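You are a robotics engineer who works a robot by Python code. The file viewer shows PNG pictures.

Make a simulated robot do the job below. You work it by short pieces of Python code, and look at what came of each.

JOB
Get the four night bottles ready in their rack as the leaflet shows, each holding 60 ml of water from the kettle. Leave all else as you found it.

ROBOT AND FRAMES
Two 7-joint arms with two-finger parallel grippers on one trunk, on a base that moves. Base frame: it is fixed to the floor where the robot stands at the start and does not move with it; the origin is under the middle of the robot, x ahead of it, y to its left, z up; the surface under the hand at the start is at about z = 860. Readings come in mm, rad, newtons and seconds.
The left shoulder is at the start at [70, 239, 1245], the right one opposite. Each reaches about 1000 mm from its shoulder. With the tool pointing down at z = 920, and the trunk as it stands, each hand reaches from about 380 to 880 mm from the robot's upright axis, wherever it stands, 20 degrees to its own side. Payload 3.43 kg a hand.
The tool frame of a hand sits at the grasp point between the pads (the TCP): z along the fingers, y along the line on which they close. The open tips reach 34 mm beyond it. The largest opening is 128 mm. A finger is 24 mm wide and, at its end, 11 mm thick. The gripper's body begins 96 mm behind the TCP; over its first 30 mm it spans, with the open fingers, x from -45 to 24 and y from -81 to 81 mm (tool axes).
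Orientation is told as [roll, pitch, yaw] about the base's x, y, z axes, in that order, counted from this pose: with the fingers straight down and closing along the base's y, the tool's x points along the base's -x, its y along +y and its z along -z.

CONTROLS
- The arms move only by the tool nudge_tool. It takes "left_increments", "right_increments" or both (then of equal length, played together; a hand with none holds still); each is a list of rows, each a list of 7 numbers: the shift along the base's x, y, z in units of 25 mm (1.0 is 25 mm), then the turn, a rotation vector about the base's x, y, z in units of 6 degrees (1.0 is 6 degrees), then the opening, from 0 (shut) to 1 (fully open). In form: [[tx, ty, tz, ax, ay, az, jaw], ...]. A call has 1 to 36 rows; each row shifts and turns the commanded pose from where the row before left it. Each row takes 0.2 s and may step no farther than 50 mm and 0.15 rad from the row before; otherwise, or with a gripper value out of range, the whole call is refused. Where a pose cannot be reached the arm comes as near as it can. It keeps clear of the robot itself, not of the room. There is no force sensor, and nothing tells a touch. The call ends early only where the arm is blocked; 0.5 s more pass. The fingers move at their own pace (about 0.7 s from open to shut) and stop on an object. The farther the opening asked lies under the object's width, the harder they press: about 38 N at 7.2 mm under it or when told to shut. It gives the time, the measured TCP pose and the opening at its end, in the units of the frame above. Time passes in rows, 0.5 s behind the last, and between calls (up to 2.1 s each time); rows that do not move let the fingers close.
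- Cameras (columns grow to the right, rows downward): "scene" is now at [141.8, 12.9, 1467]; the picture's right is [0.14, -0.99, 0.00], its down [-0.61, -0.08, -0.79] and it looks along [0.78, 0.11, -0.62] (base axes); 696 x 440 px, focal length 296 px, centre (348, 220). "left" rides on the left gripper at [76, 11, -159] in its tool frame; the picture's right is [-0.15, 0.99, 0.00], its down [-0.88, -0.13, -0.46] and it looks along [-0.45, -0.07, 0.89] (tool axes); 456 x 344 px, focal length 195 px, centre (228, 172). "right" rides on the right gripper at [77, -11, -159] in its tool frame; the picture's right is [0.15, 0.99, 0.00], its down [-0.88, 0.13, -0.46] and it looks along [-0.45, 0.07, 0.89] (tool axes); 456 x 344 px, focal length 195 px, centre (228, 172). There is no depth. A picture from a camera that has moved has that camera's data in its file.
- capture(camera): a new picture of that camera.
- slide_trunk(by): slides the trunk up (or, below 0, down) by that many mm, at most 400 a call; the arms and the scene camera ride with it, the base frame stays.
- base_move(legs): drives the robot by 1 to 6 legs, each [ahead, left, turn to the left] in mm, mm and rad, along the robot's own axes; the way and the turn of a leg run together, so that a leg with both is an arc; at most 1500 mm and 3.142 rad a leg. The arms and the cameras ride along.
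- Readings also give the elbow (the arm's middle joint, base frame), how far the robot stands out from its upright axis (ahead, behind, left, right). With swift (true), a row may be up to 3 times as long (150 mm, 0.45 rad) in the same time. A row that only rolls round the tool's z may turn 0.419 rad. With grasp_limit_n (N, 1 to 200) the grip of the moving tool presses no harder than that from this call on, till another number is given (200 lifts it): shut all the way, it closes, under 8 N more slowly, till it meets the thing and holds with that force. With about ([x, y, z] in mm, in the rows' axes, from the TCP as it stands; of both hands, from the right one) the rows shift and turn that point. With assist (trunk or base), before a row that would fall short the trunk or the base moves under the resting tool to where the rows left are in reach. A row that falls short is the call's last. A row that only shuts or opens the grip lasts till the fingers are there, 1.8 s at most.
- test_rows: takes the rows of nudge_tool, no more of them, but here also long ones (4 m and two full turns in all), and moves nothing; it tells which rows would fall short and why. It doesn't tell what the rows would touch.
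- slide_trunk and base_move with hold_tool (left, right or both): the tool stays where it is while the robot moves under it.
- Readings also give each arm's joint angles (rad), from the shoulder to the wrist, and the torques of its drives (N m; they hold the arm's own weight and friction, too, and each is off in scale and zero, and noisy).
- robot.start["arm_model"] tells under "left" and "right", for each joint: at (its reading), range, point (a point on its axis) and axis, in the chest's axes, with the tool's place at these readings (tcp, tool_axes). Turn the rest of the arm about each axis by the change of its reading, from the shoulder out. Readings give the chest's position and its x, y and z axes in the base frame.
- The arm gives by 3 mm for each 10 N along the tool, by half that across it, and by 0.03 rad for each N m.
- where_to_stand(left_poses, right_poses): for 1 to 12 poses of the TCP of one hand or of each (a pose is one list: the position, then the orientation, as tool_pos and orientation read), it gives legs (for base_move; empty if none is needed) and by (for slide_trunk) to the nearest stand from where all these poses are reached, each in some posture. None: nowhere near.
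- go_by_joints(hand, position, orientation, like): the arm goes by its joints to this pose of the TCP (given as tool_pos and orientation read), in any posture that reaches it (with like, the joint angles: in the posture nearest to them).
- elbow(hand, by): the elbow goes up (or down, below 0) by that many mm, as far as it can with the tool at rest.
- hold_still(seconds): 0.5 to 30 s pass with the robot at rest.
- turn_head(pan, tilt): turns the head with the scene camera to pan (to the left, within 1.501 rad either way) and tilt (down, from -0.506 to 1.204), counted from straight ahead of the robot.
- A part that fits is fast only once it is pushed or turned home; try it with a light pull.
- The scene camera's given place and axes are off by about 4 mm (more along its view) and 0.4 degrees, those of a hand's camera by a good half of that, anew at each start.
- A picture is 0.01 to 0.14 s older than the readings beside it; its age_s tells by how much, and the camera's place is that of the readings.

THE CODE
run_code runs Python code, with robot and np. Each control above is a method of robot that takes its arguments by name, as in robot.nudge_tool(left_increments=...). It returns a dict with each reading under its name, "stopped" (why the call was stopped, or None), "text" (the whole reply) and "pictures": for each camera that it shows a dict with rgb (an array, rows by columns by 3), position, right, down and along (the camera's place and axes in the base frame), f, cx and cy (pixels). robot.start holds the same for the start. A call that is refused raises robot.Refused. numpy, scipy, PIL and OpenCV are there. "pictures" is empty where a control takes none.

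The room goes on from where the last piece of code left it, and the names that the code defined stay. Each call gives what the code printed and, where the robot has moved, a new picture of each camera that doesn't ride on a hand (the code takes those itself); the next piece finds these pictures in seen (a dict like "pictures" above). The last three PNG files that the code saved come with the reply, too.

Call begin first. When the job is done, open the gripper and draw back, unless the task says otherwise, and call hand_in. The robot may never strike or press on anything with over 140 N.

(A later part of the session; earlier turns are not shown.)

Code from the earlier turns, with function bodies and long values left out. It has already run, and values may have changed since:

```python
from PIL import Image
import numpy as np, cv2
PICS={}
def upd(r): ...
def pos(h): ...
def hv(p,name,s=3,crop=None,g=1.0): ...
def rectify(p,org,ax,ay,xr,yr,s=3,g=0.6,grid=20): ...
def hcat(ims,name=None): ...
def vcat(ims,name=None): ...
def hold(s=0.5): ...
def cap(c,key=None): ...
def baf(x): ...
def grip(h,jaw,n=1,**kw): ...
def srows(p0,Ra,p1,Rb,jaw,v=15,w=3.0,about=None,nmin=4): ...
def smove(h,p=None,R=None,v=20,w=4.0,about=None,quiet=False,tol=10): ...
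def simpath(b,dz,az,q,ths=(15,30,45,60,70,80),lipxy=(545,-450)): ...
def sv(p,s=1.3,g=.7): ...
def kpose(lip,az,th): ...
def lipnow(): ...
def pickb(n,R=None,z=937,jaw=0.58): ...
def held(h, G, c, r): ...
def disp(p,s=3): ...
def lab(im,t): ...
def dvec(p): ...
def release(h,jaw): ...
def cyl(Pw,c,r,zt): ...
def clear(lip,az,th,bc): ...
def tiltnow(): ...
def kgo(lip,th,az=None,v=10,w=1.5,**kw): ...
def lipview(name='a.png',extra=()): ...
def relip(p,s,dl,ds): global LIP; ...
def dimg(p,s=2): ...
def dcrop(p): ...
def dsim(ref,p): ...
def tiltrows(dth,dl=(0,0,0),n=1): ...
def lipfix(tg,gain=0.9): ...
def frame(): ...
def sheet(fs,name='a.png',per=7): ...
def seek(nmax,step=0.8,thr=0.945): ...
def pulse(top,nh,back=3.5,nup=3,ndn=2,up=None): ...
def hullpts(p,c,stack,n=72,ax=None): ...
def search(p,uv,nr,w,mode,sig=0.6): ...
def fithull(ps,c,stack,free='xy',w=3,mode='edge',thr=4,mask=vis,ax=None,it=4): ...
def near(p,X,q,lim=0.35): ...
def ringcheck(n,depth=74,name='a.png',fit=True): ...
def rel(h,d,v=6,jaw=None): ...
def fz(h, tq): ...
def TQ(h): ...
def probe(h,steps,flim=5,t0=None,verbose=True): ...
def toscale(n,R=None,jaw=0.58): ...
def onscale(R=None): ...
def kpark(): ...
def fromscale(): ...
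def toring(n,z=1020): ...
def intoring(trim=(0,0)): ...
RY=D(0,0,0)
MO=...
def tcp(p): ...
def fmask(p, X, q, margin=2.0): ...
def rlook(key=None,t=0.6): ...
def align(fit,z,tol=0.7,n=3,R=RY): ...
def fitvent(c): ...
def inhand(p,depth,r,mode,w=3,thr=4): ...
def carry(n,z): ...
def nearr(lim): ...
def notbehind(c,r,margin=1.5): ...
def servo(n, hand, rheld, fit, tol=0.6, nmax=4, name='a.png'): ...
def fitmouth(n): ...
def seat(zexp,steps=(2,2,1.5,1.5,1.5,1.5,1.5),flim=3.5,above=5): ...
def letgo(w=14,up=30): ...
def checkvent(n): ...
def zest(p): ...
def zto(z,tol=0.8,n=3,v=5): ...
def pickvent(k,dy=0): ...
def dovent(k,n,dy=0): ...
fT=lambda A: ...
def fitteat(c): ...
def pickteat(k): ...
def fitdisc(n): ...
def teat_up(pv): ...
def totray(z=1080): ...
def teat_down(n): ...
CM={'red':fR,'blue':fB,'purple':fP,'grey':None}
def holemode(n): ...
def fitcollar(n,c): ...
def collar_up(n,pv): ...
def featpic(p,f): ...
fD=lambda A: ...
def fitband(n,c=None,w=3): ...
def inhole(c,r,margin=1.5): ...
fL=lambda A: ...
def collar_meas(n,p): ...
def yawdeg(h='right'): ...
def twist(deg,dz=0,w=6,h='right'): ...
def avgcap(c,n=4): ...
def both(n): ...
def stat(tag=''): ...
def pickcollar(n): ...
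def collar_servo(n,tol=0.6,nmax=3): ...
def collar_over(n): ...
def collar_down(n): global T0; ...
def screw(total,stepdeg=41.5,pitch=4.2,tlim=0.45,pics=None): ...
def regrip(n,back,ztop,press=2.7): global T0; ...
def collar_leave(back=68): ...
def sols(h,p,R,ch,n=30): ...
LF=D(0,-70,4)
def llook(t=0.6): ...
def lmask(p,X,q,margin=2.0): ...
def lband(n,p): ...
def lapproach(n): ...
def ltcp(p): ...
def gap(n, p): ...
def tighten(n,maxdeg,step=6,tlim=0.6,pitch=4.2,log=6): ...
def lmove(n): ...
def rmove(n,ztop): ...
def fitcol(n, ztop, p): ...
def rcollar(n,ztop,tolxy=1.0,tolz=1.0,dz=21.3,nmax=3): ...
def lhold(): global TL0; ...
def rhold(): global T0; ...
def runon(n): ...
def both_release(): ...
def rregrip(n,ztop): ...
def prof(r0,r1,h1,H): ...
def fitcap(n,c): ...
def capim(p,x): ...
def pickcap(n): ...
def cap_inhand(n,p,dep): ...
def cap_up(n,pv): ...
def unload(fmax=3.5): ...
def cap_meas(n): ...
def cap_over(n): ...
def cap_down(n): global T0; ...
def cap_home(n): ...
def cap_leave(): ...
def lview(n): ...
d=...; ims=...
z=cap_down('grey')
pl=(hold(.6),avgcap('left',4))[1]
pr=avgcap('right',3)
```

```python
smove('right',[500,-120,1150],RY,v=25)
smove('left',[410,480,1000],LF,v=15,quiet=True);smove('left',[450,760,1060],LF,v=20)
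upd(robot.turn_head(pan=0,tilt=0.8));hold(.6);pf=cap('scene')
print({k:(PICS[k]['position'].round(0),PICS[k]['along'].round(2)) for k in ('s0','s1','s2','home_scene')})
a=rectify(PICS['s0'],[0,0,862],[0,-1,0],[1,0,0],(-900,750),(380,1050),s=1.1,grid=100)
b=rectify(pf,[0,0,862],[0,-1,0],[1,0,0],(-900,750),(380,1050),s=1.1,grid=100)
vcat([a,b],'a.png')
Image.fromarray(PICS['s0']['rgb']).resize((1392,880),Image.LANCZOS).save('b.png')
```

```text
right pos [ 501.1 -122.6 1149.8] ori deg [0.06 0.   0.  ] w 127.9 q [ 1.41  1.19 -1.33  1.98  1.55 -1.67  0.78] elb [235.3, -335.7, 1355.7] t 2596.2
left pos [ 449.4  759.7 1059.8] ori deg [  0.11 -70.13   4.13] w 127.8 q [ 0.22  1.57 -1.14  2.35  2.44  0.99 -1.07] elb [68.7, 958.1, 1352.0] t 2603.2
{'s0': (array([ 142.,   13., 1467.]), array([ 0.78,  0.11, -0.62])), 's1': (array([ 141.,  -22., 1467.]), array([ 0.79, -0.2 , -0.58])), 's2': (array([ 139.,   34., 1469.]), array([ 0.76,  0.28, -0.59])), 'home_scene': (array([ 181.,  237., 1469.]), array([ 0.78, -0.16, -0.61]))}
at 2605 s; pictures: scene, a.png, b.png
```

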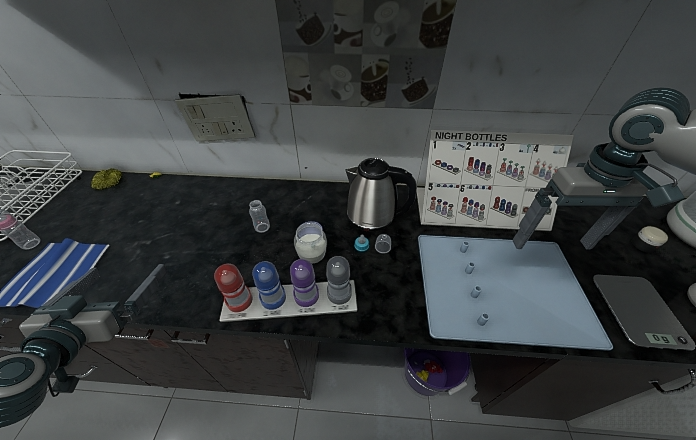

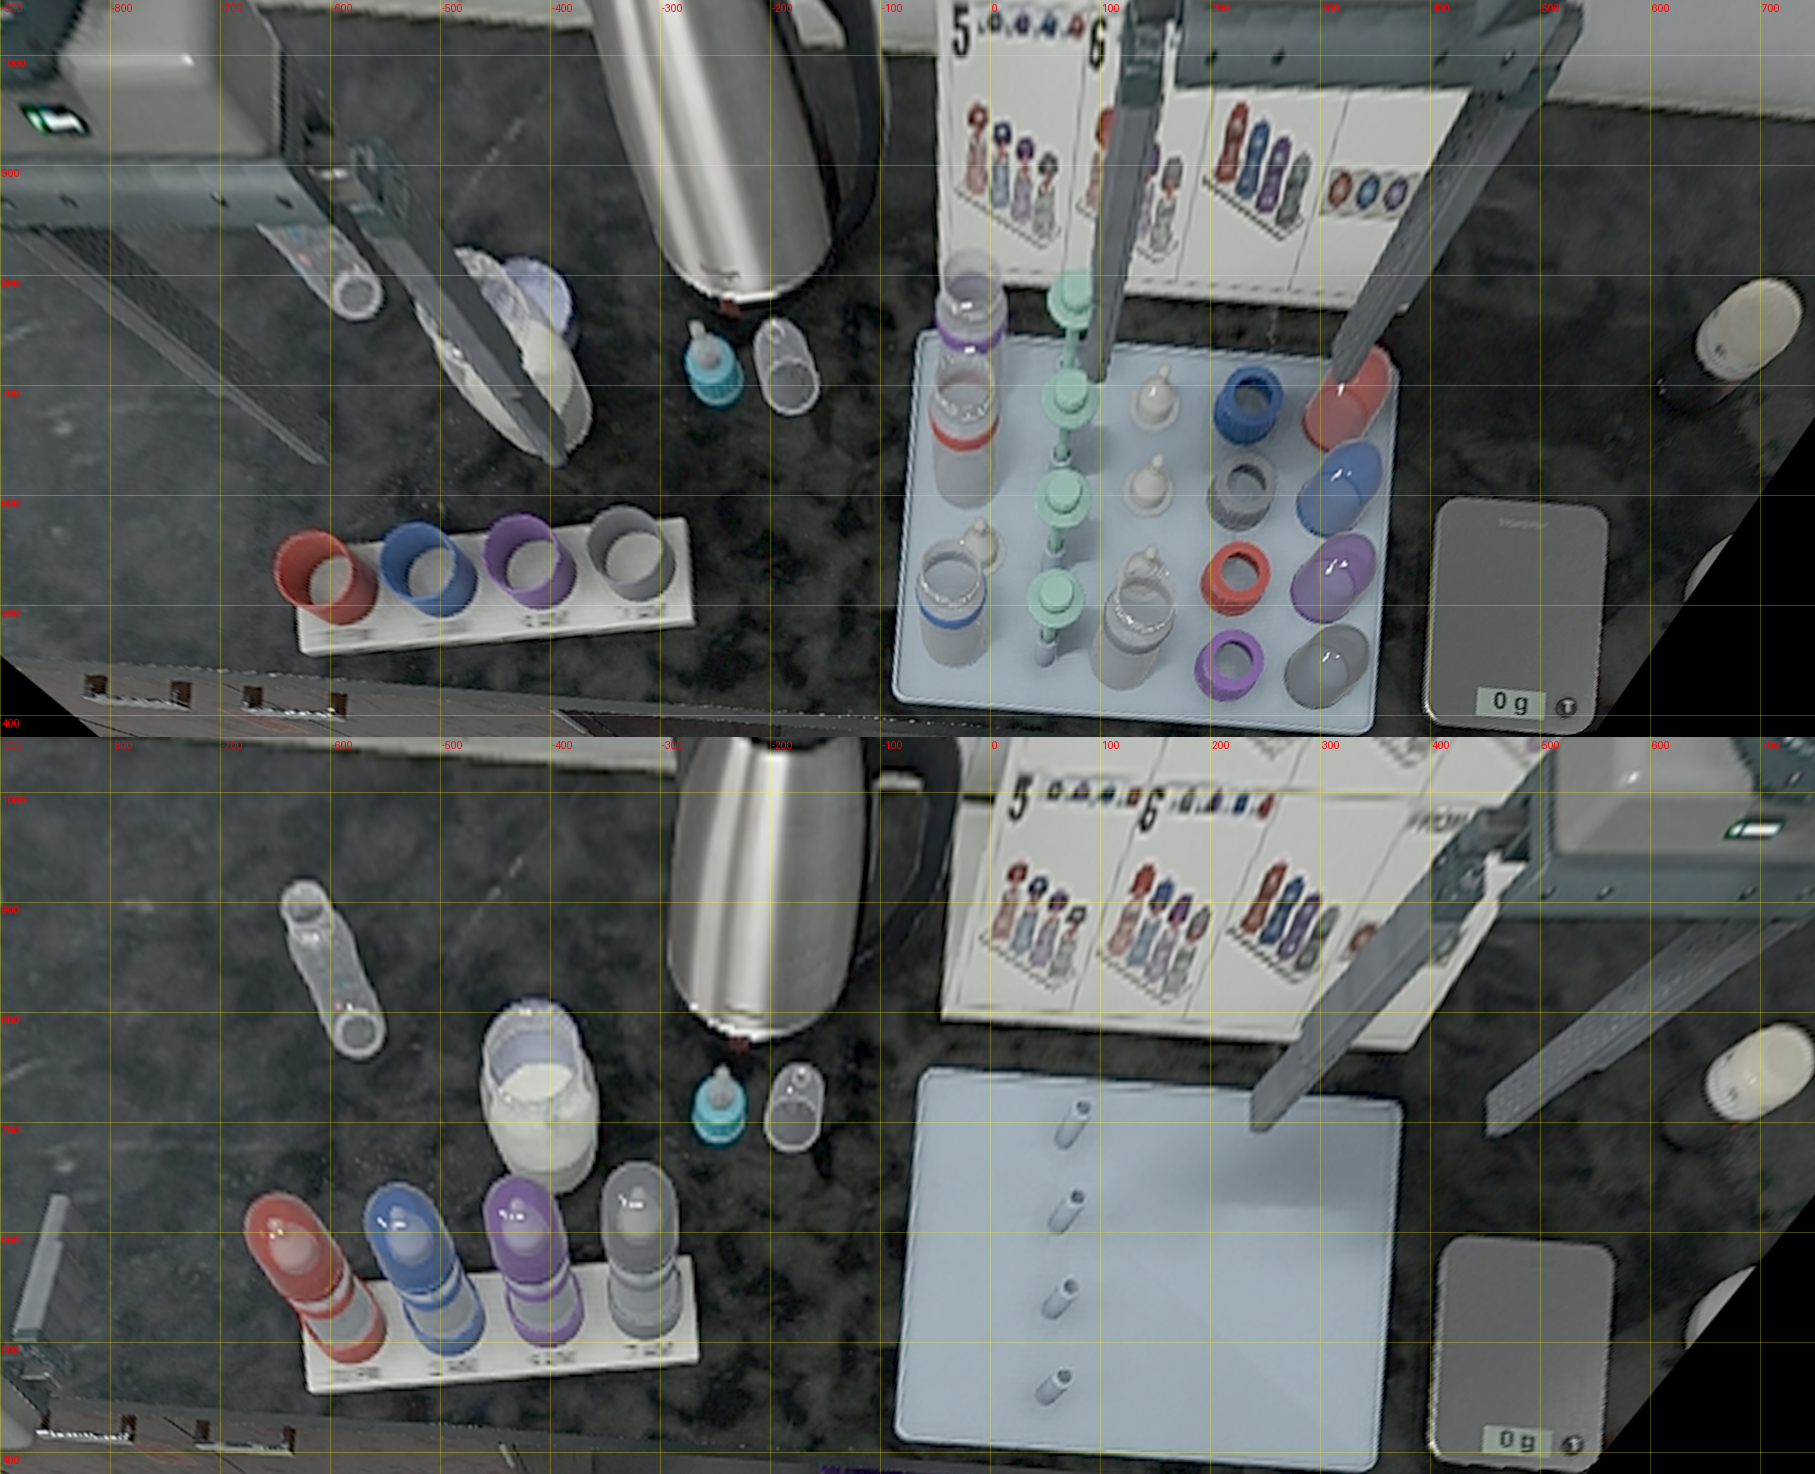

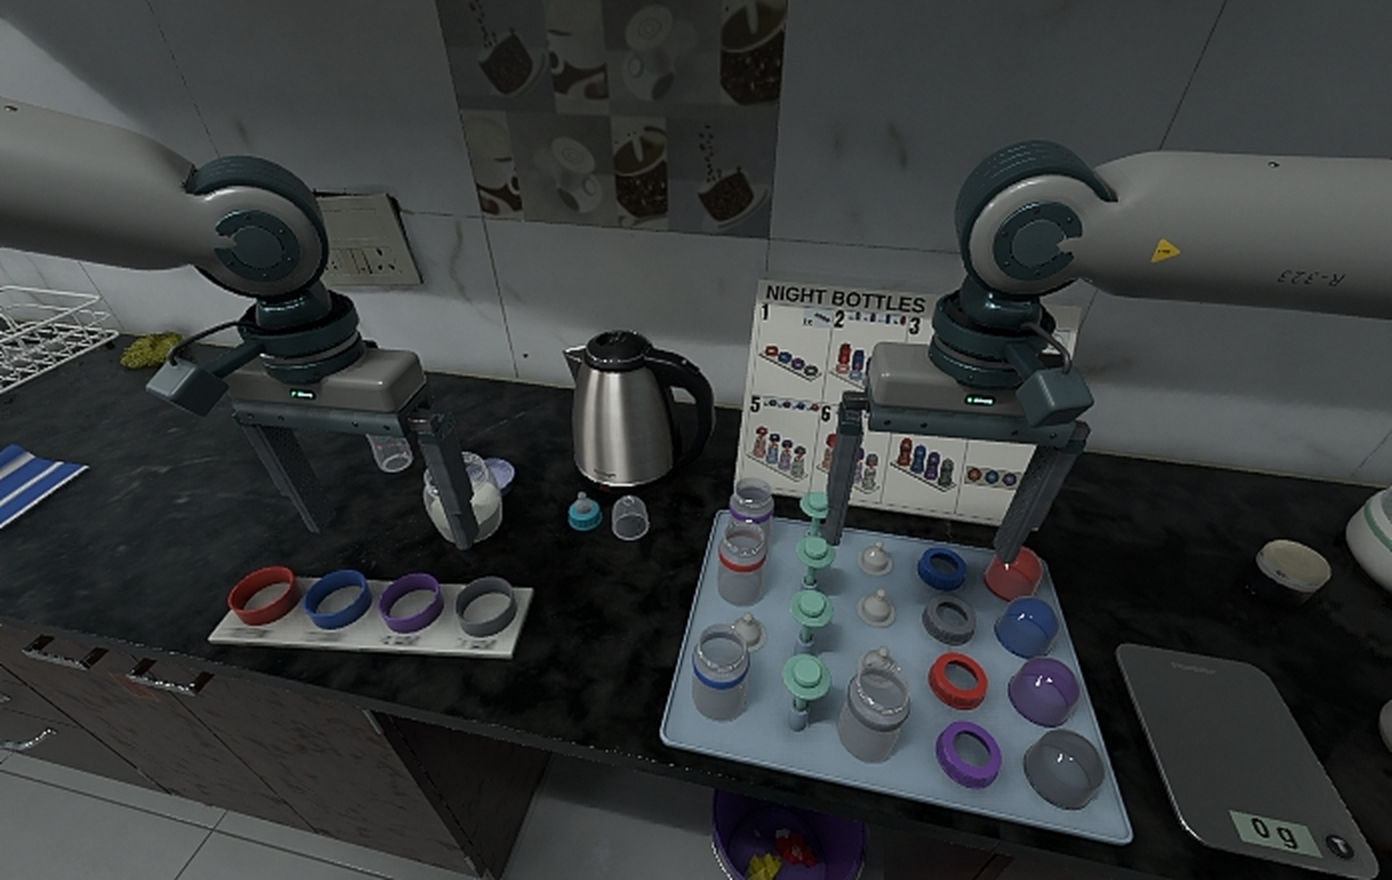

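Request:
hand_in()

```text
Handed in.
```

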